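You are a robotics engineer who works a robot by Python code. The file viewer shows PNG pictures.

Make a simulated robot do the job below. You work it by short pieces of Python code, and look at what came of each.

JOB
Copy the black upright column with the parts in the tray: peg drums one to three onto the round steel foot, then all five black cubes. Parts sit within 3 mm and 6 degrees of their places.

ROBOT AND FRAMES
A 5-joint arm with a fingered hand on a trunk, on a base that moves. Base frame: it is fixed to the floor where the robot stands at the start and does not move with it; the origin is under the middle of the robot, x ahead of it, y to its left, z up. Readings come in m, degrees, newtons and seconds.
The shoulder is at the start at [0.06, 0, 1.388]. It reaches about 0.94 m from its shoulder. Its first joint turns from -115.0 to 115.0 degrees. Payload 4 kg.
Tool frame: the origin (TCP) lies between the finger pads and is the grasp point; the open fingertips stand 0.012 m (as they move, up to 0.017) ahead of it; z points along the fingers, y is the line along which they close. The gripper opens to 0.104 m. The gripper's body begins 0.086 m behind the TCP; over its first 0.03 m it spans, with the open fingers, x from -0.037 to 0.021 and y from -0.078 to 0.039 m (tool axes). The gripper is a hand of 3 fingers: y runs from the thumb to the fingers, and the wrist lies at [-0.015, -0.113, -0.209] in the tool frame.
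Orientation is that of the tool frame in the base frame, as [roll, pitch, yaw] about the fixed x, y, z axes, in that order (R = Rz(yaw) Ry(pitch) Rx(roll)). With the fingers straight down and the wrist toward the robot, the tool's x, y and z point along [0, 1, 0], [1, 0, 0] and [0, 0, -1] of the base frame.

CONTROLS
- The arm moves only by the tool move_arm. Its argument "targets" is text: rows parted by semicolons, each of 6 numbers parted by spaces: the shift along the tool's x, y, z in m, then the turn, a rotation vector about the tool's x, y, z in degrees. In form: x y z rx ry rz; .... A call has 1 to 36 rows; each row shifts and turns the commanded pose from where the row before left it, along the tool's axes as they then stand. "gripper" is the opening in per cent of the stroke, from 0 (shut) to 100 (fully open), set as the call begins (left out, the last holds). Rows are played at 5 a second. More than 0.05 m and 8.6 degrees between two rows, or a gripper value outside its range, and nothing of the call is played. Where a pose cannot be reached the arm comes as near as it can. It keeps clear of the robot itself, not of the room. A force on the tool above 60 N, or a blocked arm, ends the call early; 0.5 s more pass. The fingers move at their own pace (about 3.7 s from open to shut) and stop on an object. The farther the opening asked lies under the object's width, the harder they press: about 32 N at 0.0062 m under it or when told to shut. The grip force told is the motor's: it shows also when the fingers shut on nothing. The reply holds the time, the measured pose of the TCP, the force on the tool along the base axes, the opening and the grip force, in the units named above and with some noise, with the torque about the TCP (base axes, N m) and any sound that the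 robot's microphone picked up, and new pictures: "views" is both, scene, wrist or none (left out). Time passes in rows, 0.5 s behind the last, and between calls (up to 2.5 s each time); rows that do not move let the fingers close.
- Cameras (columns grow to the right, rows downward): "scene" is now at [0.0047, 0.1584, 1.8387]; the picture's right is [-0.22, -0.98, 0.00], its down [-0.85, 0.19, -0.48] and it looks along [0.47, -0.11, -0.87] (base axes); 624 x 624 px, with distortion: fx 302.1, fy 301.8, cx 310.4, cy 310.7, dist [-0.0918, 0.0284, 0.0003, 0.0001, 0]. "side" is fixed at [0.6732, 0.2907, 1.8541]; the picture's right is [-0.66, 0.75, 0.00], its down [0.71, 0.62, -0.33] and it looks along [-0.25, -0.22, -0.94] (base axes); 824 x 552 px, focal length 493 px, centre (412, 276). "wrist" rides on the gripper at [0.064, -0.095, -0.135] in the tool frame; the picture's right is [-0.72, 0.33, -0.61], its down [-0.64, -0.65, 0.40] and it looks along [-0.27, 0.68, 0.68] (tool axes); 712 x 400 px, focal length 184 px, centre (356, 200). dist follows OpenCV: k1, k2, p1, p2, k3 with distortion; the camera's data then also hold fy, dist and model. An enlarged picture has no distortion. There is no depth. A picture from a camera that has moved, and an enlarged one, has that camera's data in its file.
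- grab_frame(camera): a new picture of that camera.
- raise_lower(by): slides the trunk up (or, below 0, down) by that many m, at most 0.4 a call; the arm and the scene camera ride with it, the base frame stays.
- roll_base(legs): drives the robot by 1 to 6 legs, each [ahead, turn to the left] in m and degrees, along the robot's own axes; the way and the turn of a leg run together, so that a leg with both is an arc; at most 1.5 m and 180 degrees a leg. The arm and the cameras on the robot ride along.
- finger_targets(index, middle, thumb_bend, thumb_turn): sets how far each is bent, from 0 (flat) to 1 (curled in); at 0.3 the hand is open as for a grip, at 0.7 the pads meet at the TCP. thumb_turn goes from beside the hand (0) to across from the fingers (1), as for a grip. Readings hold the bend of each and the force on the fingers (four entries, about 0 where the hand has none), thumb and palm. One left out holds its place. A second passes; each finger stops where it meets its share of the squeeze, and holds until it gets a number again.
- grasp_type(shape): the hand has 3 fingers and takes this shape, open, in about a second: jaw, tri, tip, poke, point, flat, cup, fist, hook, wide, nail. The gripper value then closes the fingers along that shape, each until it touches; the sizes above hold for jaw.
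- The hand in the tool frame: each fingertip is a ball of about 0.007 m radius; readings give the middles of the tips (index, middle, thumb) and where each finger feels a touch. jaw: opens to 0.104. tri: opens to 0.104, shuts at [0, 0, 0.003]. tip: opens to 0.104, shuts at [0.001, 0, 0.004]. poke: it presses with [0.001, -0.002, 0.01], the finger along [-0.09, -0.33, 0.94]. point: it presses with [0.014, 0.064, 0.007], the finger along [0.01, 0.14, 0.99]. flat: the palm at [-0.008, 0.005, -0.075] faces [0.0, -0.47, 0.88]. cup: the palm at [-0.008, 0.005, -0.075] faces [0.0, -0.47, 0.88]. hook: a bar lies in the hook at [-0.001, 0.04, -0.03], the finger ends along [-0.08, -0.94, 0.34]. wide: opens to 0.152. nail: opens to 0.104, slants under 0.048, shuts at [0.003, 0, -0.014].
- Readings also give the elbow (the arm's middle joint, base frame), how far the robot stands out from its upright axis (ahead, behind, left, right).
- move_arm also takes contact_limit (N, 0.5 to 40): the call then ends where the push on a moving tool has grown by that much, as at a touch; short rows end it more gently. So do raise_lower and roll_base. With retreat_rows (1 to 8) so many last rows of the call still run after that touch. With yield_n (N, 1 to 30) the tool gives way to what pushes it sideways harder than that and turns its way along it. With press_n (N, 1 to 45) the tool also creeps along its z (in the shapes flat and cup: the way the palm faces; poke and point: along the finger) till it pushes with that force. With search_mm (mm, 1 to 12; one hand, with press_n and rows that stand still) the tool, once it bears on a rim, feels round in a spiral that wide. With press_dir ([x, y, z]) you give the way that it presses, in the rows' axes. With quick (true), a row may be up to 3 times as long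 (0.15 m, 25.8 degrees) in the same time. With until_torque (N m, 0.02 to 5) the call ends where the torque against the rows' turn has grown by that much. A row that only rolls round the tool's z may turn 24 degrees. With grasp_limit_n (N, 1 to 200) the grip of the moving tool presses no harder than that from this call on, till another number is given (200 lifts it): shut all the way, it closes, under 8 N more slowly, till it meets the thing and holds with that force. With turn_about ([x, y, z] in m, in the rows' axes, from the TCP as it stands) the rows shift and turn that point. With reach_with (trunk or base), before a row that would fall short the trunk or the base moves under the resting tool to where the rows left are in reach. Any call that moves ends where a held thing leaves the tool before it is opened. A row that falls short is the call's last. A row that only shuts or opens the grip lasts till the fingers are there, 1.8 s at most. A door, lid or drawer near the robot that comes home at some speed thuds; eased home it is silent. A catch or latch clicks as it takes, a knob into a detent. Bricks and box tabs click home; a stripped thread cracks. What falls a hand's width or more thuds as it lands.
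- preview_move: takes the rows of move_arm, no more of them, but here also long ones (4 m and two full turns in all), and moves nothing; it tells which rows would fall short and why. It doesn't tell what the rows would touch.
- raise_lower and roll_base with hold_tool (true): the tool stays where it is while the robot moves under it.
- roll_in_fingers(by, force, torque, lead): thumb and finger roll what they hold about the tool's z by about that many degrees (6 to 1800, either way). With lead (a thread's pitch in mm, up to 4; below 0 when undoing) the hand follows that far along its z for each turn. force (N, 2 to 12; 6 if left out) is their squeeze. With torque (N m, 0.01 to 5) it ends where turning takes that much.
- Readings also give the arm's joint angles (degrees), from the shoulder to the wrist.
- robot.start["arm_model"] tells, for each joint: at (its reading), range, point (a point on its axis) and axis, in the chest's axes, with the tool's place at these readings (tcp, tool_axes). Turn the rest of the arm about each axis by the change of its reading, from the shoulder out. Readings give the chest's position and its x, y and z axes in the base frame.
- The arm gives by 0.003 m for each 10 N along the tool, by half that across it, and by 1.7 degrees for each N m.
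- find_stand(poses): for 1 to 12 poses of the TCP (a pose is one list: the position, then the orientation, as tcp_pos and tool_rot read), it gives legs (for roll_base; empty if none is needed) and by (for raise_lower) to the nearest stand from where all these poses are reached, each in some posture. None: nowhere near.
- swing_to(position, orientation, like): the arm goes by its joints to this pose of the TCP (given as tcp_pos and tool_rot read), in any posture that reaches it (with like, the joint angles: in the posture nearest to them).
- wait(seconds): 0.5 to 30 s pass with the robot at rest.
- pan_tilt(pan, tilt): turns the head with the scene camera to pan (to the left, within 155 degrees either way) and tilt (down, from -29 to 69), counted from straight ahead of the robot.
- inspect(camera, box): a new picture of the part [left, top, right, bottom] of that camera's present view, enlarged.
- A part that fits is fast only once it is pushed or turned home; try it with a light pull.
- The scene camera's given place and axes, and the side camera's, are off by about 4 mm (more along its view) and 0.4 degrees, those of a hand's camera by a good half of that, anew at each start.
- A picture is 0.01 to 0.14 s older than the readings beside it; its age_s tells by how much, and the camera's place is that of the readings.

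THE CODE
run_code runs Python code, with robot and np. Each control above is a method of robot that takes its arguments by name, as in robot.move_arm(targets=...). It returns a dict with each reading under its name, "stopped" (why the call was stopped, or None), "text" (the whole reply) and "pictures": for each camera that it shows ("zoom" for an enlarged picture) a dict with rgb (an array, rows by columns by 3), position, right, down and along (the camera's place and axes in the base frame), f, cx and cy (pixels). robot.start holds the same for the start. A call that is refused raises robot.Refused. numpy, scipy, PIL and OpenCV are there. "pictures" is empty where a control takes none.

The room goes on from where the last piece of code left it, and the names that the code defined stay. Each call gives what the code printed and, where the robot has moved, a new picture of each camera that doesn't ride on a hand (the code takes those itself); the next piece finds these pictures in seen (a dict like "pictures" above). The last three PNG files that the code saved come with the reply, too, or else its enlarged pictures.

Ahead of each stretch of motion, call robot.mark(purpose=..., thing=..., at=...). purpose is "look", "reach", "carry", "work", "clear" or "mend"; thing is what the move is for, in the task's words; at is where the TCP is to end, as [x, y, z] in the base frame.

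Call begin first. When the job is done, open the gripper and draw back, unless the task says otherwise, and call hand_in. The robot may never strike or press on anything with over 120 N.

Request:
begin()

```text
The code runs in /workdir/runs/start0.
t: 0.0
tcp_pos: [0.2974, -0.1404, 0.9536]
tool_rot: [-180.0, -0.2, 55.6]
ft_force: [-0.5, 0.0, -0.2]
wrist_torque: [0.03, 0.01, 0.02]
opening: 0.1035
finger_force: 0.1
shape: jaw
bend: [0.3, 0.3, 0.3, 0.97]
finger forces: [0.1, 0.0, 0.0, 0.1, 0.0, 0.0]
fingertips: [[0.0058, 0.0571, 0.0029], [-0.011, 0.0581, 0.0045], [-0.001, -0.0593, 0.0015]]
joint angles: [34.1, 68.6, 0.0, 145.6, 0.0, -71.2, 0.3]
elbow: [0.3326, -0.1835, 1.4783]
trunk travel left (down, up): [-0.901, 0.089]
robot x, y, heading: [0.0011, 0.0034, -0.1]
stands out: [0.417, 0.286, 0.326, 0.326]
chest position: [-0.0007, -0.0012, 1.3883]
chest axes: [[1.0, 0.0, 0.0], [0.0, 1.0, 0.0], [0.0, 0.0, 1.0]]
head pan, tilt: [-12.7, 61.0]
at 0 s; pictures: scene, side
```

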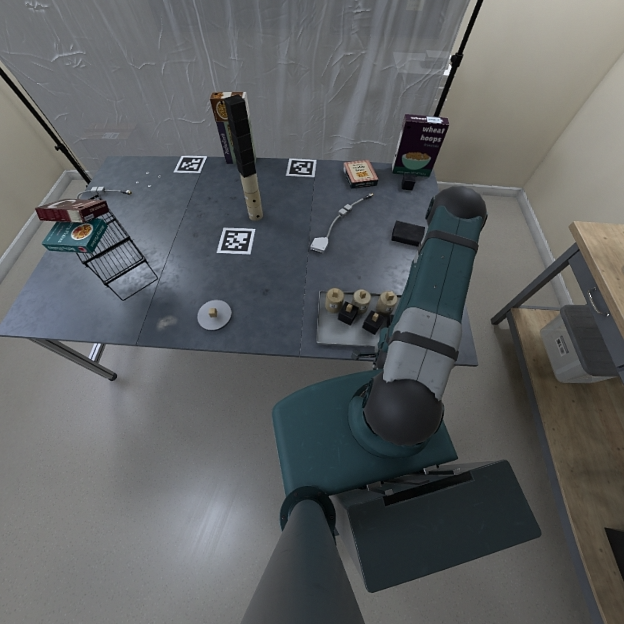

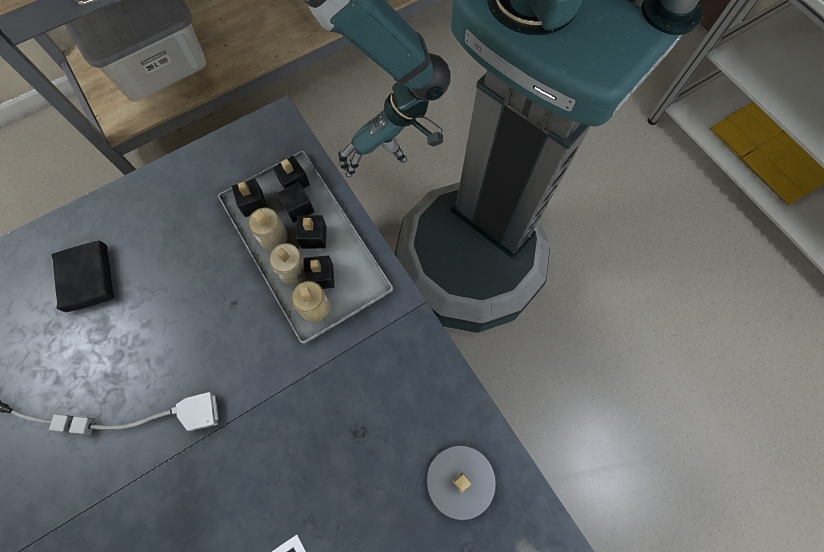

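```python
import json
from PIL import Image
print({k:v for k,v in robot.start.items() if k not in ('pictures','text')})
for k,p in robot.start['pictures'].items():
    print(k,{a:b for a,b in p.items() if a!='rgb'}, p['rgb'].shape)
def save(p,name): Image.fromarray(np.asarray(p['rgb']).astype(np.uint8)).save(name)
z1=robot.inspect(camera='side',box=[210,140,410,350]); save(z1['pictures']['zoom'],'z1.png')
z2=robot.inspect(camera='scene',box=[170,85,310,230]); save(z2['pictures']['zoom'],'z2.png')
z3=robot.inspect(camera='scene',box=[305,265,415,365]); save(z3['pictures']['zoom'],'z3.png')
print({a:b for a,b in z1['pictures']['zoom'].items() if a!='rgb'}, z1['pictures']['zoom']['rgb'].shape, z1['text'])
```

```text
{'stopped': None, 't': 0.0, 'tcp_pos': [0.2974, -0.1404, 0.9536], 'tool_rot': [-180.0, -0.2, 55.6], 'ft_force': [-0.5, 0.0, -0.2], 'wrist_torque': [0.03, 0.01, 0.02], 'opening': 0.1035, 'finger_force': 0.1, 'shape': 'jaw', 'bend': [0.3, 0.3, 0.3, 0.97], 'finger forces': [0.1, 0.0, 0.0, 0.1, 0.0, 0.0], 'fingertips': [[0.0058, 0.0571, 0.0029], [-0.011, 0.0581, 0.0045], [-0.001, -0.0593, 0.0015]], 'joint angles': [34.1, 68.6, 0.0, 145.6, 0.0, -71.2, 0.3], 'elbow': [0.3326, -0.1835, 1.4783], 'trunk travel left (down, up)': [-0.901, 0.089], 'robot x, y, heading': [0.0011, 0.0034, -0.1], 'stands out': [0.417, 0.286, 0.326, 0.326], 'chest position': [-0.0007, -0.0012, 1.3883], 'chest axes': [[1.0, 0.0, 0.0], [0.0, 1.0, 0.0], [0.0, 0.0, 1.0]], 'head pan, tilt': [-12.7, 61.0], 'arm_model': {'at': [34.05, 68.64, 0.0, 145.58, 0.0, -71.22, 0.27], 'range': [[-112.0, 112.0], [-18.0, 155.0], [0.0, 0.0], [2.0, 147.0], [0.0, 0.0], [-115.0, 115.0], [-172.0, 172.0]], 'point': [[0.06, 0.0, -0.0999], [0.06, 0.0, 0.0001], [0.1385, -0.0531, 0.0372], [0.3331, -0.1846, 0.0889], [0.3058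, -0.1662, -0.026], [0.1935, -0.0902, -0.2254], [0.2284, -0.1138, -0.2813]], 'axis': [[0.0, 0.0, -1.0], [0.56, 0.8285, 0.0], [0.0, 0.0, 0.0], [0.56, 0.8285, 0.0], [0.0, 0.0, 0.0], [0.56, 0.8285, 0.0], [0.4986, -0.337, -0.7987]], 'slides': [False, False, False, False, False, False, False], 'tcp': [0.2961, -0.1411, -0.4346], 'tool_axes': [[0.5631, 0.8264, 0.0029], [0.8264, -0.5631, -0.0001], [0.0016, 0.0024, -1.0]]}}
scene {'position': array([0.0047, 0.1584, 1.8387]), 'right': array([-0.2194, -0.9756,  0.    ]), 'down': array([-0.8534,  0.1919, -0.4846]), 'along': array([ 0.4728, -0.1063, -0.8747]), 'f': 302.1, 'cx': 310.4, 'cy': 310.7, 'fy': 301.8, 'dist': array([-0.0918,  0.0284,  0.0003,  0.0001,  0.    ]), 'model': 'radial', 'age_s': 0.027} (624, 624, 3)
wrist {'position': array([ 0.2541, -0.0343,  1.0896]), 'right': array([-0.1369, -0.7796,  0.6111]), 'down': array([-0.8997, -0.1604, -0.4061]), 'along': array([ 0.4146, -0.6054, -0.6794]), 'f': 184.5, 'cx': 356.0, 'cy': 200.0, 'age_s': 0.021} (400, 712, 3)
side {'position': array([0.6732, 0.2907, 1.8541]), 'right': array([-0.6567,  0.7542,  0.    ]), 'down': array([ 0.7111,  0.6192, -0.333 ]), 'along': array([-0.2511, -0.2187, -0.9429]), 'f': 493.4, 'cx': 412.0, 'cy': 276.0, 'age_s': 0.04} (552, 824, 3)
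{'position': array([0.6732, 0.2907, 1.8541]), 'right': array([-0.6567,  0.7542,  0.    ]), 'down': array([ 0.7111,  0.6192, -0.333 ]), 'along': array([-0.2511, -0.2187, -0.9429]), 'f': 1296.9, 'cx': 680.1, 'cy': 357.5, 'age_s': 0.04} (552, 824, 3) 2.63 times; it has an f, cx and cy of its own
at 0 s; pictures: z1.png, z2.png, z3.png
```

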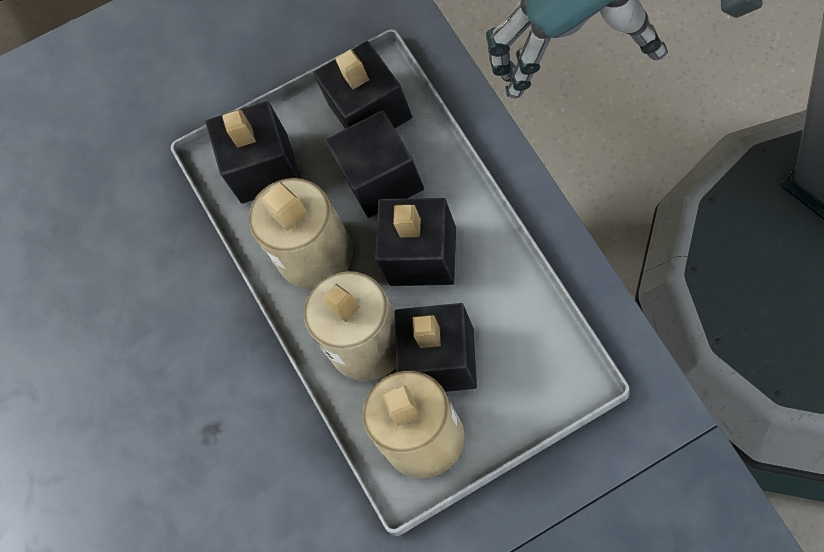

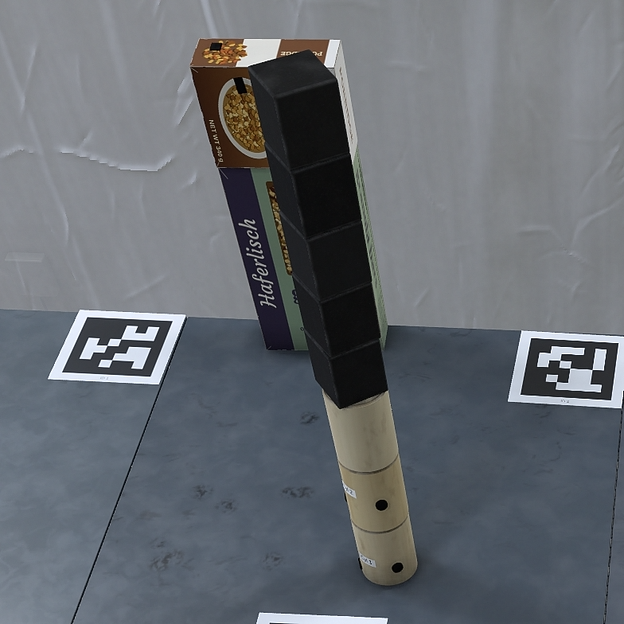

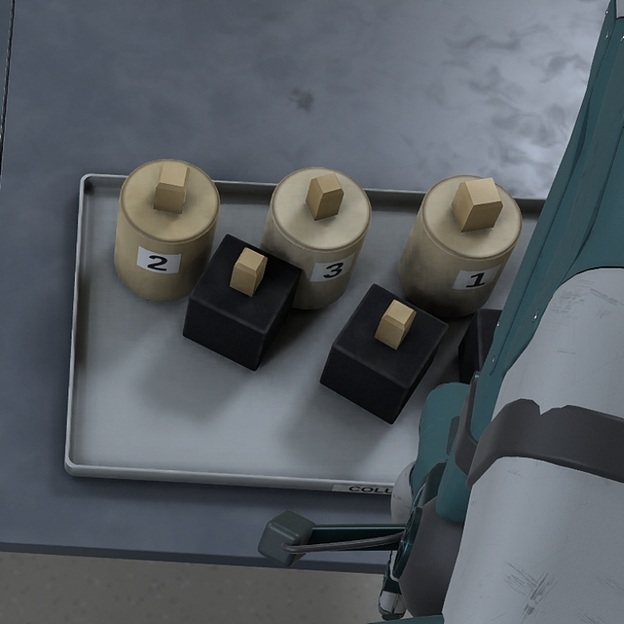

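```python
def zoom(cam,box,name):
    z=robot.inspect(camera=cam,box=box)['pictures']['zoom']; save(z,name); return z
zm1=zoom('scene',[222,165,282,225],'zm1.png')
zm2=zoom('scene',[195,90,290,185],'zm2.png')
zf=zoom('side',[410,440,520,525],'zf.png')
print(zm1['f'],zm2['f'],zf['f'])
```

```text
2961.9 1784.1 3204.1
at 0 s; pictures: zm1.png, zm2.png, zf.png
```

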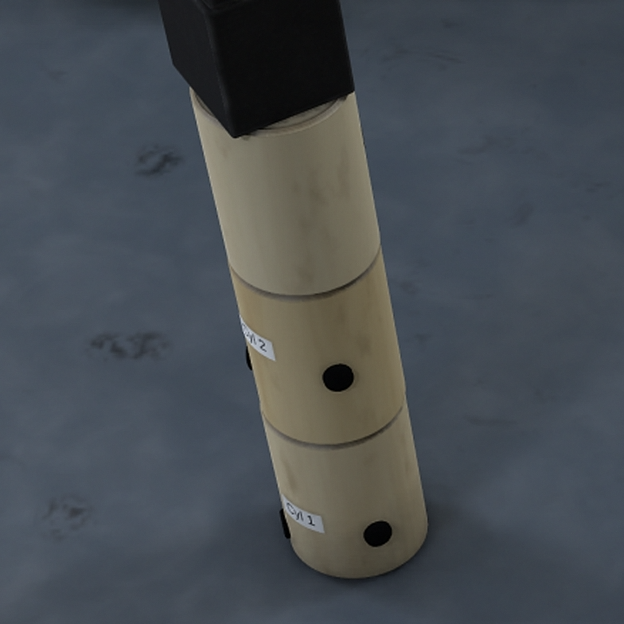

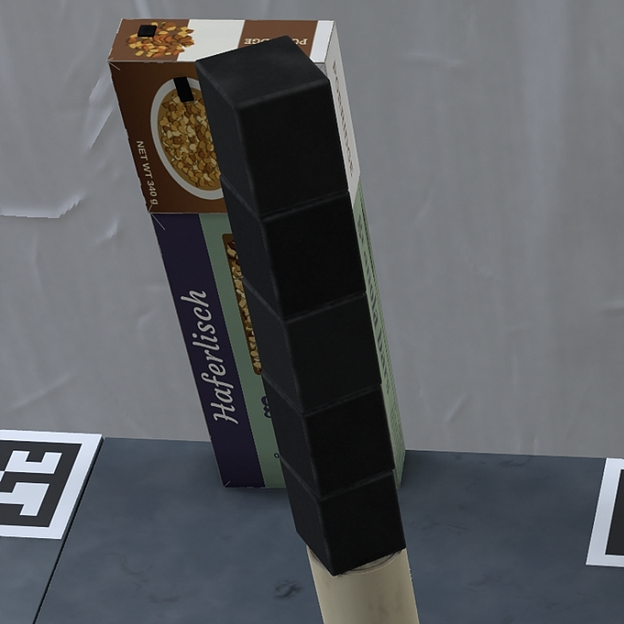

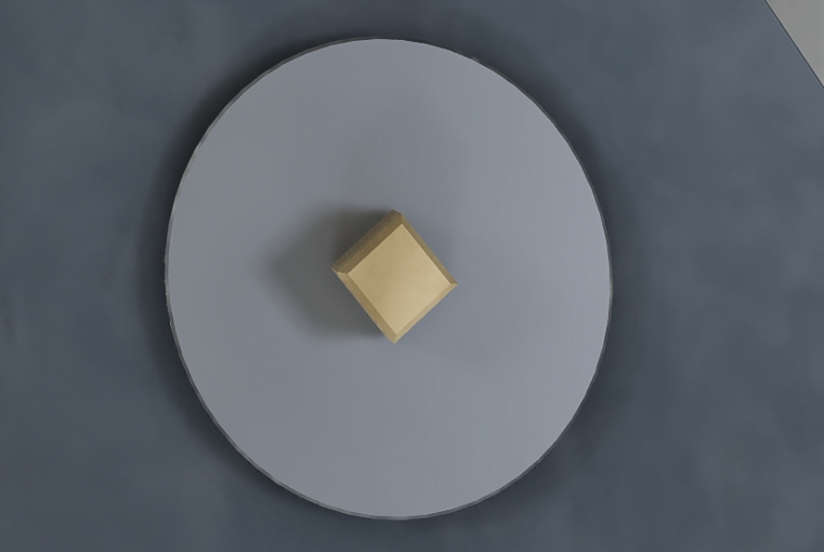

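```python
w=robot.grab_frame(camera='wrist')['pictures']['wrist']; save(w,'w.png')
zf2=zoom('scene',[185,285,245,345],'zf2.png')
zt=zoom('side',[215,145,345,255],'zt.png')
```

```text
at 0 s; pictures: w.png, zf2.png, zt.png
```

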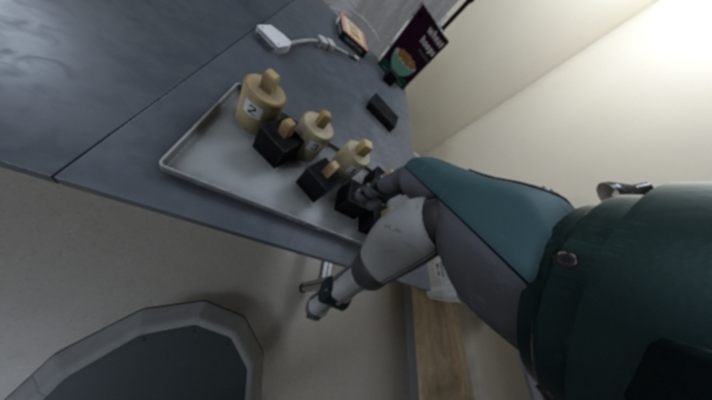

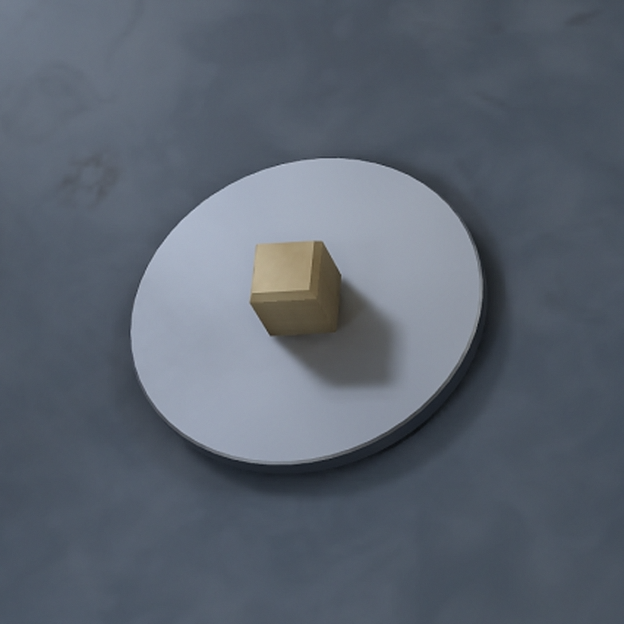

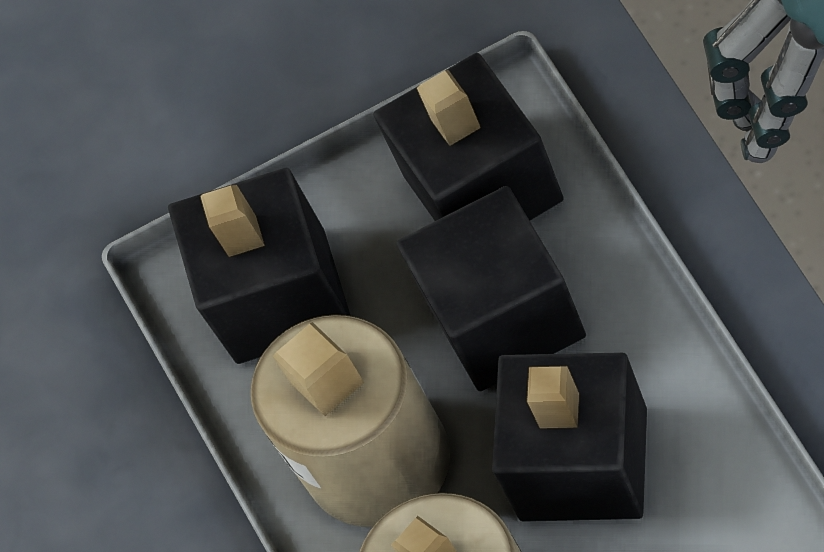

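```python
from scipy.spatial.transform import Rotation as Rot
from scipy.optimize import least_squares
import cv2
np.set_printoptions(precision=4,suppress=True,linewidth=150)
def ray(p,uv):
    d=np.array(p['right'])*(uv[0]-p['cx'])/p['f']+np.array(p['down'])*(uv[1]-p['cy'])/p.get('fy',p['f'])+np.array(p['along'])
    return np.array(p['position']),d/np.linalg.norm(d)
def proj(p,X):
    X=np.atleast_2d(X)-np.array(p['position'])
    z=X@np.array(p['along'])
    return np.stack([p['cx']+p['f']*(X@np.array(p['right']))/z,p['cy']+p.get('fy',p['f'])*(X@np.array(p['down']))/z],1)
def tri(*obs):
    A=np.zeros((3,3));b=np.zeros(3);rs=[]
    for p,uv in obs:
        o,d=ray(p,uv);M=np.eye(3)-np.outer(d,d);A+=M;b+=M@o;rs.append((o,M))
    X=np.linalg.solve(A,b)
    return X,[round(float(np.linalg.norm(M@(X-o))),4) for o,M in rs]
def onz(p,uv,z):
    o,d=ray(p,uv);return o+d*(z-o[2])/d[2]
Z1=z1['pictures']['zoom'];Z2=z2['pictures']['zoom'];Z3=z3['pictures']['zoom']
print({a:b for a,b in zf2.items() if a!='rgb'})
print('foot peg top',tri((zf,(400,279)),(zf2,(283,267))))
print('foot centre',tri((zf,(389,278)),(zf2,(307,309))))
print('d2',tri((Z1,(398,400)),(Z3,(173,173))))
print('d3',tri((Z1,(339,297)),(Z3,(324,183))))
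print('d1',tri((Z1,(281,198)),(Z3,(480,191))))
print('cA',tri((Z1,(425,325)),(Z3,(250,259))))
print('cB',tri((Z1,(404,213)),(Z3,(400,310))))
print('tray corner',tri((Z1,(393,533)),(Z3,(84,177))),tri((Z1,(627,396)),(Z3,(68,468))))
print('seam at edge',tri((Z1,(716,427)),(Z3,(0,540))))
for uv in [(402,223),(451,283),(398,336),(348,275)]: print(onz(zf,uv,0.78))
zs1=zoom('side',[245,195,345,290],'zs1.png')
zs2=zoom('side',[255,238,355,330],'zs2.png')
zc1=zoom('scene',[320,280,375,335],'zc1.png')
```

```text
{'position': array([0.0047, 0.1584, 1.8387]), 'right': array([-0.2194, -0.9756,  0.    ]), 'down': array([-0.8534,  0.1919, -0.4846]), 'along': array([ 0.4728, -0.1063, -0.8747]), 'f': 3045.4, 'cx': 1285.7, 'cy': 268.0, 'age_s': 0.027}
foot peg top (array([0.6522, 0.41  , 0.8011]), [0.0034, 0.0034])
foot centre (array([0.6535, 0.411 , 0.7643]), [0.0032, 0.0032])
d2 (array([ 0.5863, -0.0738,  0.8848]), [0.0037, 0.0037])
d3 (array([ 0.5562, -0.1703,  0.8859]), [0.0042, 0.0042])
d1 (array([ 0.5265, -0.2691,  0.8876]), [0.0043, 0.0043])
cA (array([ 0.5241, -0.1123,  0.8601]), [0.0037, 0.0037])
cB (array([ 0.4642, -0.1965,  0.8621]), [0.0034, 0.0034])
tray corner (array([ 0.6621, -0.034 ,  0.7783]), [0.0039, 0.0039]) (array([0.4412, 0.0306, 0.768 ]), [0.0034, 0.0034])
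seam at edge (array([0.407 , 0.0946, 0.7444]), [0.006, 0.006])
[0.6395 0.3993 0.78  ]
[0.643  0.4216 0.78  ]
[0.6655 0.4188 0.78  ]
[0.6621 0.3961 0.78  ]
at 0 s; pictures: zs1.png, zs2.png, zc1.png
```

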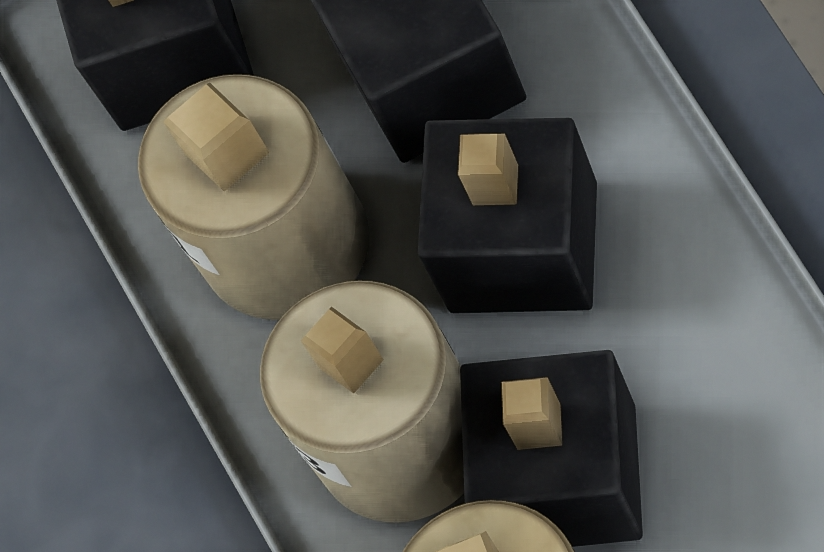

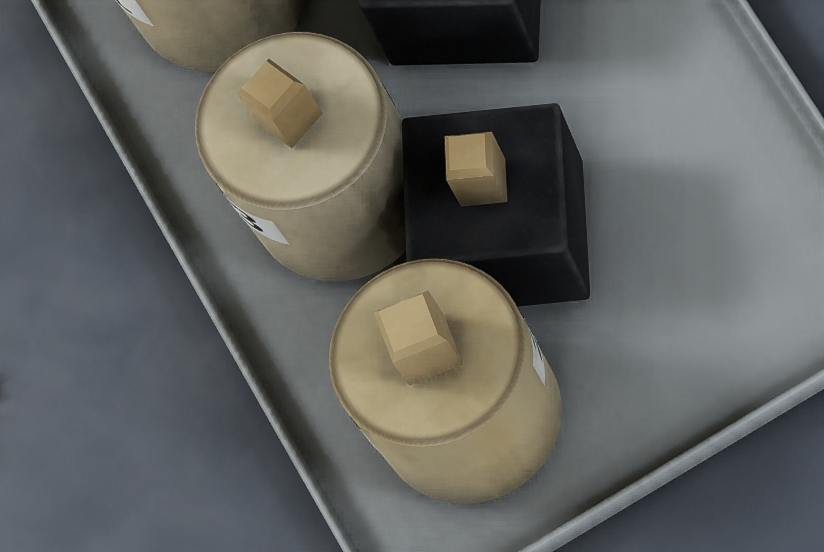

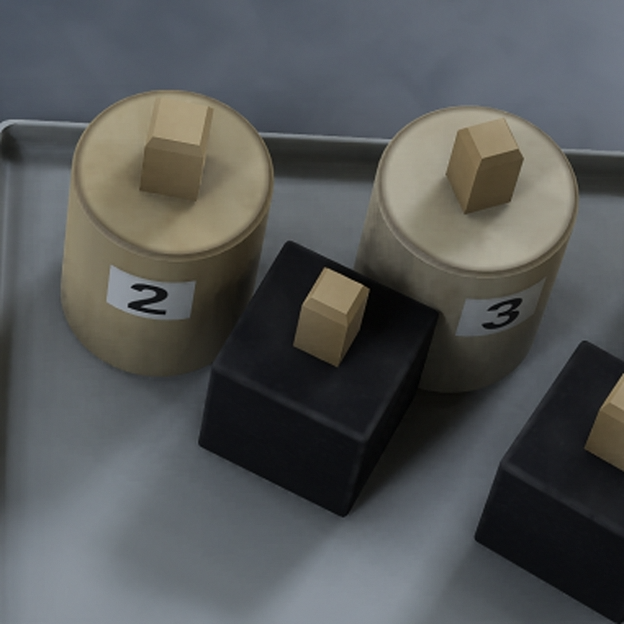

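```python
zw1=zoom('wrist',[215,62,400,166],'zw1.png')
zw2=zoom('wrist',[245,105,425,206],'zw2.png')
zh=zoom('side',[325,105,450,188],'zh.png')
print({a:b for a,b in zw1.items() if a!='rgb'})
r=robot.grab_frame(camera='side'); print(r.keys(), r['text'])
```

```text
{'position': array([ 0.2541, -0.0343,  1.0896]), 'right': array([-0.1369, -0.7796,  0.6111]), 'down': array([-0.8997, -0.1604, -0.4061]), 'along': array([ 0.4146, -0.6054, -0.6794]), 'f': 709.7, 'cx': 542.5, 'cy': 530.8, 'age_s': 0.021}
dict_keys(['stopped', 'text', 'taken', 'pictures']) taken
at 0 s; pictures: zw1.png, zw2.png, zh.png
```

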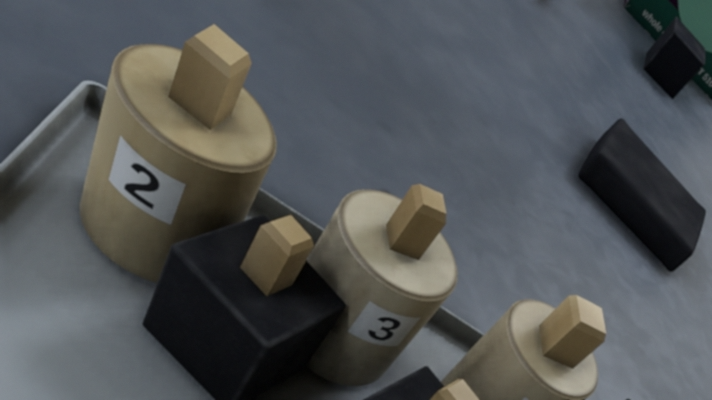

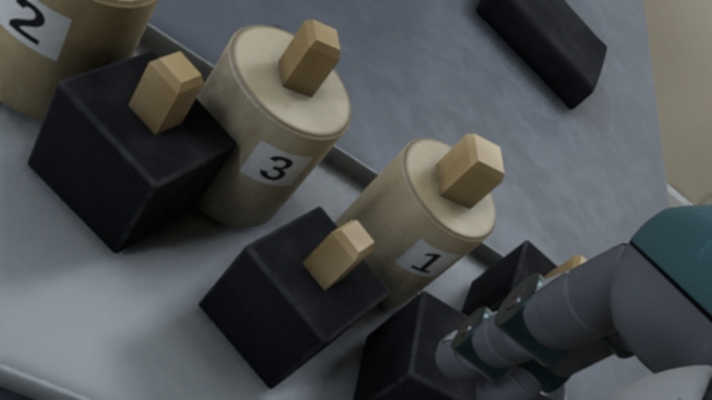

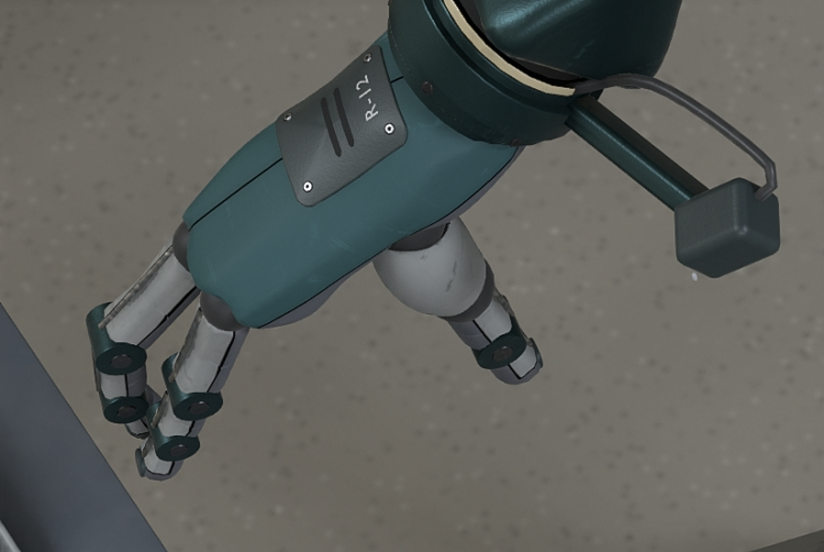

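```python
src=r'''
import numpy as np, cv2
from scipy.spatial.transform import Rotation as Rot
from scipy.optimize import least_squares
from scipy.ndimage import map_coordinates, gaussian_filter
from PIL import Image
def camRT(p,P):
    c=p['cam']
    R=np.stack([p['right'],p['down'],p['along']],1).astype(float)
    u,s,vt=np.linalg.svd(R);R=u@vt
    t=np.array(p['position'],float)+R@np.array([P.get(c+'.t%d'%i,0) for i in range(3)])
    R=R@Rot.from_rotvec([P.get(c+'.r%d'%i,0) for i in range(3)]).as_matrix()
    s=p.get('shot')
    if s:
        t=t+np.array([P.get(s+'.t%d'%i,0) for i in range(3)])
        R=Rot.from_rotvec([P.get(s+'.r%d'%i,0) for i in range(3)]).as_matrix()@R
    return R,t
def pj(p,P,X,RT=None):
    R,t=RT or camRT(p,P)
    Y=(np.atleast_2d(X)-t)@R
    return np.stack([p['cx']+p['f']*Y[:,0]/Y[:,2],p['cy']+p['f']*Y[:,1]/Y[:,2]],1)
def rayc(p,P,uv):
    R,t=camRT(p,P);d=R@np.array([(uv[0]-p['cx'])/p['f'],(uv[1]-p['cy'])/p['f'],1]);return t,d/np.linalg.norm(d)
def onzc(p,P,uv,z):
    o,d=rayc(p,P,uv);return o+d*(z-o[2])/d[2]
def tric(P,*obs):
    A=np.zeros((3,3));b=np.zeros(3);rs=[]
    for p,uv in obs:
        o,d=rayc(p,P,uv);M=np.eye(3)-np.outer(d,d);A+=M;b+=M@o;rs.append((o,M))
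    X=np.linalg.solve(A,b)
    return X,[round(float(np.linalg.norm(M@(X-o))),4) for o,M in rs]
# object: dict(name, kind, size key, height key, peg key or None, z key)
def pose(o,P):
    n=o['name']
    R=Rot.from_rotvec([P.get(n+'.tx',0),P.get(n+'.ty',0),0]).as_matrix()@Rot.from_rotvec([0,0,P[n+'.yaw']]).as_matrix()
    return R,np.array([P[n+'.x'],P[n+'.y'],P[o['z']]])
SQ=np.array([[1,1],[-1,1],[-1,-1],[1,-1]],float)
NC=48
CIR=np.stack([np.cos(np.arange(NC)*2*np.pi/NC),np.sin(np.arange(NC)*2*np.pi/NC)],1)
def comps(o,P):
    R,t=pose(o,P);H=P[o['h']];w=P[o['w']];r=P[o['r']]
    S=SQ if o['kind']=='cube' else CIR
    ring=lambda S,a,z: np.c_[S*a,np.full(len(S),z)]
    out=[(np.stack([ring(S,w/2-r,r),ring(S,w/2-r,H-r)])@R.T+t,r)]
    if o['peg']:
        pw=P[o['peg']];ph=P[o.get('ph','ph')]
        out.append((np.stack([ring(SQ,pw/2,H),ring(SQ,pw/2,H+ph-P['ch']),ring(SQ,pw/2-P['cw'],H+ph)])@R.T+t,0.0))
    return out
def topo(V):
    L,N,_=V.shape;F=V.reshape(-1,3);c=F.mean(0)
    faces={}
    for l in range(L-1):
        for i in range(N): faces[(l,i)]=[l*N+i,l*N+(i+1)%N,(l+1)*N+(i+1)%N]
    faces['b']=[0,N//4,N//2];faces['t']=[(L-1)*N,(L-1)*N+N//4,(L-1)*N+N//2]
    pl={}
    for k,f in faces.items():
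        n=np.cross(F[f[1]]-F[f[0]],F[f[2]]-F[f[1]]);n/=np.linalg.norm(n)
        if n@(F[f[0]]-c)<0:n=-n
        pl[k]=(n,n@F[f[0]])
    E=[]
    for l in range(L):
        for i in range(N):
            E.append((l*N+i,l*N+(i+1)%N,(l-1,i) if l>0 else 'b',(l,i) if l<L-1 else 't'))
            if l<L-1:E.append((l*N+i,(l+1)*N+i,(l,(i-1)%N),(l,i)))
    return F,pl,E
def occl(C,X,pl,r):
    N=np.array([v[0] for v in pl.values()]);d=np.array([v[1] for v in pl.values()])+r
    D=X-C;den=D@N.T;num=d-N@C
    with np.errstate(divide='ignore',invalid='ignore'):tt=num/den
    t0=np.where(den<0,tt,-1e9).max(1);t1=np.where(den>0,tt,1e9).min(1)
    return (t0<t1)&(t0<1-0.005/np.linalg.norm(D,axis=1))
def samples(p,objs,P,step=5):
    RT=camRT(p,P);C=RT[1];al=[]
    for oi,o in enumerate(objs):
        for ci,(V,r) in enumerate(comps(o,P)): al.append((oi,ci,r)+topo(V))
    out=[];h,w=p['rgb'].shape[:2]
    for oi,ci,r,F,pl,E in al:
        if objs[oi].get('ghost') or objs[oi]['name'] in p.get('skip',()):continue
        if ((F-C)@RT[0][:,2]).min()<0.02:continue
        U=pj(p,P,F,RT)
        if U[:,0].max()<0 or U[:,0].min()>w or U[:,1].max()<0 or U[:,1].min()>h: continue
        vis={k:(n@C>d) for k,(n,d) in pl.items()};rows=[];cen=F.mean(0)
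        for a,b,f1,f2 in E:
            if vis[f1]==vis[f2]:continue
            L=np.linalg.norm(U[a]-U[b]);circ=len(F)>20 and abs(a-b)!=NC
            n3=np.cross(F[b]-F[a],F[a]-C);n3/=np.linalg.norm(n3)
            if n3@(F[a]-cen)<0:n3=-n3
            if circ: ss=[0.21,0.79] if L>7 else [0.21]
            else:
                if L<10:continue
                m=min(0.4,4/L);ss=np.linspace(m,1-m,max(1,min(30,int(L/step))))
            for s in ss:rows.append([a,b,s,*n3])
        if not rows:continue
        A=np.array(rows);ia=A[:,0].astype(int);ib=A[:,1].astype(int)
        X=F[ia]*(1-A[:,2:3])+F[ib]*A[:,2:3]+r*A[:,3:]
        u=pj(p,P,X,RT);tg=U[ib]-U[ia];n2=np.c_[tg[:,1],-tg[:,0]];n2/=np.linalg.norm(n2,axis=1)[:,None]
        n2*=np.sign(((pj(p,P,X+1e-4*A[:,3:],RT)-u)*n2).sum(1))[:,None]
        ok=(u[:,0]>6)&(u[:,0]<w-6)&(u[:,1]>6)&(u[:,1]<h-6)
        for oj,cj,rj,Fj,plj,Ej in al:
            if (oj,cj)!=(oi,ci):ok&=~occl(C,X,plj,rj+0.001)
        for poly in p.get('mask',[]):
            pp=np.array(poly,np.float32)
            ok&=np.array([cv2.pointPolygonTest(pp,(float(x),float(y)),False)<0 for x,y in u])
        if ok.any():out.append(dict(oi=oi,ci=ci,ia=ia[ok],ib=ib[ok],s=A[ok,2:3],n3=A[ok,3:],u=u[ok],n2=n2[ok]))
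    return out
def search(p,S,k,thr=1.5):
    if '_g' not in p:p['_g']=gaussian_filter(np.asarray(p['rgb'],float),(0.8,0.8,0))
    ts=np.arange(-k,k+0.01,0.25)
    for s in S:
        tg=np.c_[-s['n2'][:,1],s['n2'][:,0]];prof=0
        for o in (-1.5,0,1.5):
            Q=s['u'][:,None]+s['n2'][:,None]*ts[None,:,None]+o*tg[:,None]-0.5
            prof=prof+np.stack([map_coordinates(p['_g'][...,c],[Q[...,1],Q[...,0]],order=1,mode='nearest') for c in range(3)],-1)/3
        g=np.linalg.norm(gaussian_filter(np.gradient(prof,0.25,axis=1),(0,2,0)),axis=2)/1.73
        j=(g*np.exp(-0.5*(ts/(1.5*k))**2)).argmax(1)
        for _ in range(3):
            i=np.arange(len(j));j=np.clip(j+(g[i,np.minimum(j+1,len(ts)-1)]>g[i,j])*1-(g[i,np.maximum(j-1,0)]>g[i,j])*1,0,len(ts)-1)
        gm=g[np.arange(len(j)),j]
        s['e']=s['u']+s['n2']*ts[j][:,None];s['w']=np.clip(gm/6,0,1)*(gm>thr)*(j>0)*(j<len(ts)-1)
def fit(pics,objs,P,free,prior={},ks=(8,5,3),extra=None,verbose=True):
    P=dict(P)
    for k in ks:
        SS=[samples(p,objs,P) for p in pics]
        for p,S in zip(pics,SS):search(p,S,k)
        def res(x,raw=False):
            Q=dict(P);Q.update(zip(free,x));cs=[comps(o,Q) for o in objs];out=[]
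            for p,S in zip(pics,SS):
                RT=camRT(p,Q)
                for s in S:
                    V,r=cs[s['oi']][s['ci']];F=V.reshape(-1,3)
                    X=F[s['ia']]*(1-s['s'])+F[s['ib']]*s['s']+r*s['n3']
                    out.append(((pj(p,Q,X,RT)-s['e'])*s['n2']).sum(1)*s['w'])
            e=np.concatenate(out)
            if raw:return e
            c=max(0.7,k/4);e=np.sign(e)*c*np.sqrt(np.log1p((e/c)**2))
            pr=[(Q[n]-m)/sd for n,(m,sd) in prior.items() if n in free]
            return np.r_[e,pr,extra(Q) if extra else []]
        sol=least_squares(res,[P.get(n,0) for n in free],x_scale=1e-3,max_nfev=12)
        P.update(zip(free,sol.x))
    e=res(sol.x,True)
    try: sd=dict(zip(free,np.sqrt(np.diag(np.linalg.inv(sol.jac.T@sol.jac)))))
    except Exception: sd={}
    if verbose:print('n',len(e),'med',np.median(abs(e[e!=0])).round(3),'p90',np.percentile(abs(e[e!=0]),90).round(2))
    return P,sd
def overlay(p,objs,P,name=None):
    im=np.ascontiguousarray(p['rgb']).astype(np.uint8).copy()
    for s in samples(p,objs,P):
        for u in s['u']:cv2.circle(im,(int(round((u[0]-.5)*8)),int(round((u[1]-.5)*8))),7,(255,0,0) if s['ci'] else (0,255,0),-1,cv2.LINE_AA,3)
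    if name:Image.fromarray(im).save(name)
    return im
'''
open('vis.py','w').write(src); exec(src)
for p in (Z1,zf,zt,zs1,zs2,zh):p['cam']='side'
for p in (Z2,Z3,zm1,zm2,zf2,zc1):p['cam']='scene'
for p in (zw1,zw2):p['cam']='wrist'
def zoom(cam,box,name=None):
    z=robot.inspect(camera=cam,box=[int(round(b)) for b in box])['pictures']['zoom']; z['cam']=cam
    if name: save(z,name)
    return z
pts={'d2':[(zs2,(403,322)),(zc1,(180,118)),(zw1,(221,44))],'d3':[(zs2,(264,84)),(zc1,(484,137)),(zw1,(429,196)),(zw2,(323,33))],
'd1':[(zs1,(202,113)),(Z3,(480,191)),(zw1,(588,314)),(zw2,(487,153))],'cA':[(zs2,(466,152)),(zc1,(337,287)),(zw1,(292,232)),(zw2,(181,68))],
'cB':[(zs1,(479,151)),(Z3,(400,310)),(zw2,(356,236))],'ft':[(zf,(400,279)),(zf2,(283,267))],'cAb':[(zs2,(590,299)),(zc1,(199,444)),(zw2,(29,163))]}
camk=[c+'.'+a+str(i) for c in ('side','scene','wrist') for a in 'tr' for i in range(3)]
camprior={k:(0,(0.003 if '.t' in k else 0.005)*(0.55 if 'wrist' in k else 1)*(1.8 if k.endswith('t2') else 1)) for k in camk}
def res(x):
    Q=dict(zip(camk,x[:18]));out=[Q[k]/camprior[k][1] for k in camk]
    for i,(n,ob) in enumerate(pts.items()):
        for p,uv in ob: out+=list((pj(p,Q,x[18+3*i:21+3*i])[0]-uv)/1.5)
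    return out
x0=np.r_[np.zeros(18),np.concatenate([tric({},*ob)[0] for ob in pts.values()])]
sol=least_squares(res,x0,x_scale=1e-3);print(sol.cost);print(sol.x[:18].reshape(3,6));PT=dict(zip(pts,sol.x[18:].reshape(-1,3)));print(PT)
P=dict(zip(camk,sol.x[:18]))
zc=PT['cA'][2]
for n,uv in [('cD',(439,91)),('cE',(220,202))]: PT[n]=onzc(zt,P,uv,zc);print(n,PT[n])
print(tric(P,(zs2,(557,104)),(zc1,(365,437)),(zw2,(156,186))),tric(P,(zs2,(403,119)),(zc1,(437,312)),(zw2,(235,143))))
```

```text
16.078236989072643
[[ 0.0009  0.0005  0.0066  0.0017 -0.0005 -0.0075]
 [ 0.0007  0.0001 -0.0074  0.0021  0.0053  0.0049]
 [-0.     -0.0006  0.0008 -0.0005 -0.0006  0.0011]]
{'d2': array([ 0.5863, -0.0785,  0.8841]), 'd3': array([ 0.5571, -0.1773,  0.8833]), 'd1': array([ 0.5272, -0.2776,  0.8826]), 'cA': array([ 0.5247, -0.1185,  0.8575]), 'cB': array([ 0.4642, -0.2029,  0.8562]), 'ft': array([0.6478, 0.4046, 0.8136]), 'cAb': array([ 0.5222, -0.077 ,  0.7679])}
cD [ 0.393  -0.3444  0.8575]
cE [ 0.4991 -0.3765  0.8575]
(array([ 0.4838, -0.1198,  0.8251]), [0.0004, 0.0006, 0.0002]) (array([ 0.5257, -0.1582,  0.8251]), [0.0002, 0.0006, 0.0005])
at 0 s; pictures: none, as the robot has not moved
```

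```python
import time
def yawof(p,a,b,z):
    d=onzc(p,P,b,z)-onzc(p,P,a,z);return (np.arctan2(d[1],d[0])+np.pi/4)%(np.pi/2)-np.pi/4,np.linalg.norm(d)
PT['cC']=onzc(zt,P,(481,260),0.825)
Y={'d1':yawof(zs1,(200,149),(247,119),.88),'d2':yawof(zs2,(389,361),(445,340),.88),'d3':yawof(zs2,(269,115),(300,83),.88),
'cA':yawof(zs2,(403,119),(557,104),.825),'cB':yawof(zs1,(426,121),(571,119),.825),'cC':yawof(zt,(400,241),(507,187),.825),'cD':yawof(zt,(375,112),(479,54),.825),'cE':yawof(zt,(169,203),(288,168),.825),'ft':yawof(zf,(395,343),(457,284),.81)}
print({k:(round(np.degrees(v[0]),1),round(v[1],4)) for k,v in Y.items()})
O={}
for n in Y:
    if n[0]=='d':O[n]=dict(name=n,kind='drum',w='dw',h='dh',r='dr',peg='pw'+n if n!='d3' else 'pwc',z='ztray')
    elif n[0]=='c':O[n]=dict(name=n,kind='cube',w='cwid',h='chh',r='cr',peg='pwc' if n!='cC' else None,z='ztray')
    else:O[n]=dict(name=n,kind='drum',w='fw',h='fh',r='fr',peg='pwf',z='ztab',ph='phf')
    P[n+'.x'],P[n+'.y']=PT[n][:2];P[n+'.yaw']=Y[n][0]
P.update(dw=0.07,dh=0.085,dr=0.002,cwid=0.058,chh=0.058,cr=0.002,pwd1=0.025,pwd2=0.024,pwc=0.018,pwf=0.028,ph=0.031,phf=0.031,ch=0.004,cw=0.0025,ztray=0.767,ztab=0.765,fw=0.15,fh=0.012,fr=0.001)
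zf2['skip']=();zw2['mask']=[[(430,330),(520,260),(712,190),(712,400),(430,400)]]
Z3['mask']=[[(624,0),(545,190),(465,380),(415,380),(390,624),(624,624)]]
pics0=[zt,zs1,zs2,zc1,Z3,zw1,zw2,zf,zf2]
objs=list(O.values())
t0=time.time()
free=[n+'.'+a for n in O for a in ('x','y','yaw')]+['dw','dh','cwid','chh','pwd1','pwd2','pwc','pwf','ph','phf','ztray','fw','fh']
P1,sd=fit(pics0,objs,P,free,ks=(10,6));print(time.time()-t0)
free2=free+camk+['dr','cr','ch','cw','ztab']
P1,sd=fit(pics0,objs,P1,free2,prior=camprior,ks=(4,2.5),extra=lambda Q:[(Q['ztray']-Q['ztab']-0.002)/0.002]);print(time.time()-t0)
for k in free2:print(k,round(np.degrees(P1[k]),2) if 'yaw' in k else round(P1[k],4),round(sd.get(k,0),4),end=' | ')
Image.fromarray(np.vstack([overlay(zt,objs,P1),overlay(zs2,objs,P1)])).save('o1.png')
Image.fromarray(np.hstack([overlay(zc1,objs,P1),overlay(zf2,objs,P1)])).save('o2.png')
Image.fromarray(np.vstack([overlay(zw2,objs,P1),overlay(zf,objs,P1)[:,:712]])).save('o3.png')
```

```text
{'d1': (np.float64(-11.2), np.float64(0.0205)), 'd2': (np.float64(-26.5), np.float64(0.02)), 'd3': (np.float64(2.4), np.float64(0.0156)), 'cA': (np.float64(-42.5), np.float64(0.0571)), 'cB': (np.float64(42.4), np.float64(0.0573)), 'cC': (np.float64(-17.5), np.float64(0.0556)), 'cD': (np.float64(-14.1), np.float64(0.0568)), 'cE': (np.float64(-29.3), np.float64(0.0569)), 'ft': (np.float64(-8.2), np.float64(0.025))}
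n 4489 med 0.697 p90 2.55
2.9524195194244385
n 4437 med 0.2 p90 0.75
7.064376354217529
d1.x 0.5252 0.0021 | d1.y -0.2778 0.0024 | d1.yaw -2.46 0.0082 | d2.x 0.584 0.0021 | d2.y -0.0787 0.0018 | d2.yaw -25.44 0.0074 | d3.x 0.5545 0.0021 | d3.y -0.1788 0.002 | d3.yaw 4.08 0.008 | cA.x 0.5225 0.002 | cA.y -0.1183 0.0019 | cA.yaw -42.79 0.0024 | cB.x 0.4618 0.0019 | cB.y -0.2027 0.0021 | cB.yaw 42.61 0.0025 | cC.x 0.4315 0.0019 | cC.y -0.2859 0.0024 | cC.yaw -18.1 0.0034 | cD.x 0.3883 0.0018 | cD.y -0.3461 0.0026 | cD.yaw -13.48 0.0038 | cE.x 0.4958 0.0021 | cE.y -0.3778 0.0027 | cE.yaw -28.4 0.0033 | ft.x 0.6491 0.0024 | ft.y 0.4046 0.0023 | ft.yaw -9.18 0.0059 | dw 0.0695 0.0003 | dh 0.0849 0.0004 | cwid 0.059 0.0003 | chh 0.0597 0.0003 | pwd1 0.0228 0.0001 | pwd2 0.0199 0.0001 | pwc 0.0171 0.0001 | pwf 0.0256 0.0002 | ph 0.0324 0.0002 | phf 0.0419 0.0006 | ztray 0.7679 0.0031 | fw 0.1512 0.0009 | fh 0.0044 0.0014 | side.t0 0.0014 0.0019 | side.t1 -0.0001 0.0018 | side.t2 0.0037 0.0037 | side.r0 0.002 0.0005 | side.r1 -0.0003 0.0008 | side.r2 -0.002 0.0019 | scene.t0 0.0005 0.0017 | scene.t1 0.0016 0.0018 | scene.t2 -0.0052 0.0036 | scene.r0 0.0029 0.0013 | scene.r1 0.0062 0.0012 | scene.r2 0.0022 0.0018 | wrist.t0 0.0001 0.0014 | wrist.t1 -0.001 0.0015 | wrist.t2 0.0017 0.0023 | wrist.r0 -0.0012 0.0017 | wrist.r1 0.0007 0.0012 | wrist.r2 -0.0013 0.0015 | dr 0.0024 0.0001 | cr 0.0021 0.0002 | ch 0.005 0.0003 | cw 0.0024 0.0001 | ztab 0.7624 0.0033 |
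at 0 s; pictures: o1.png, o2.png, o3.png
```

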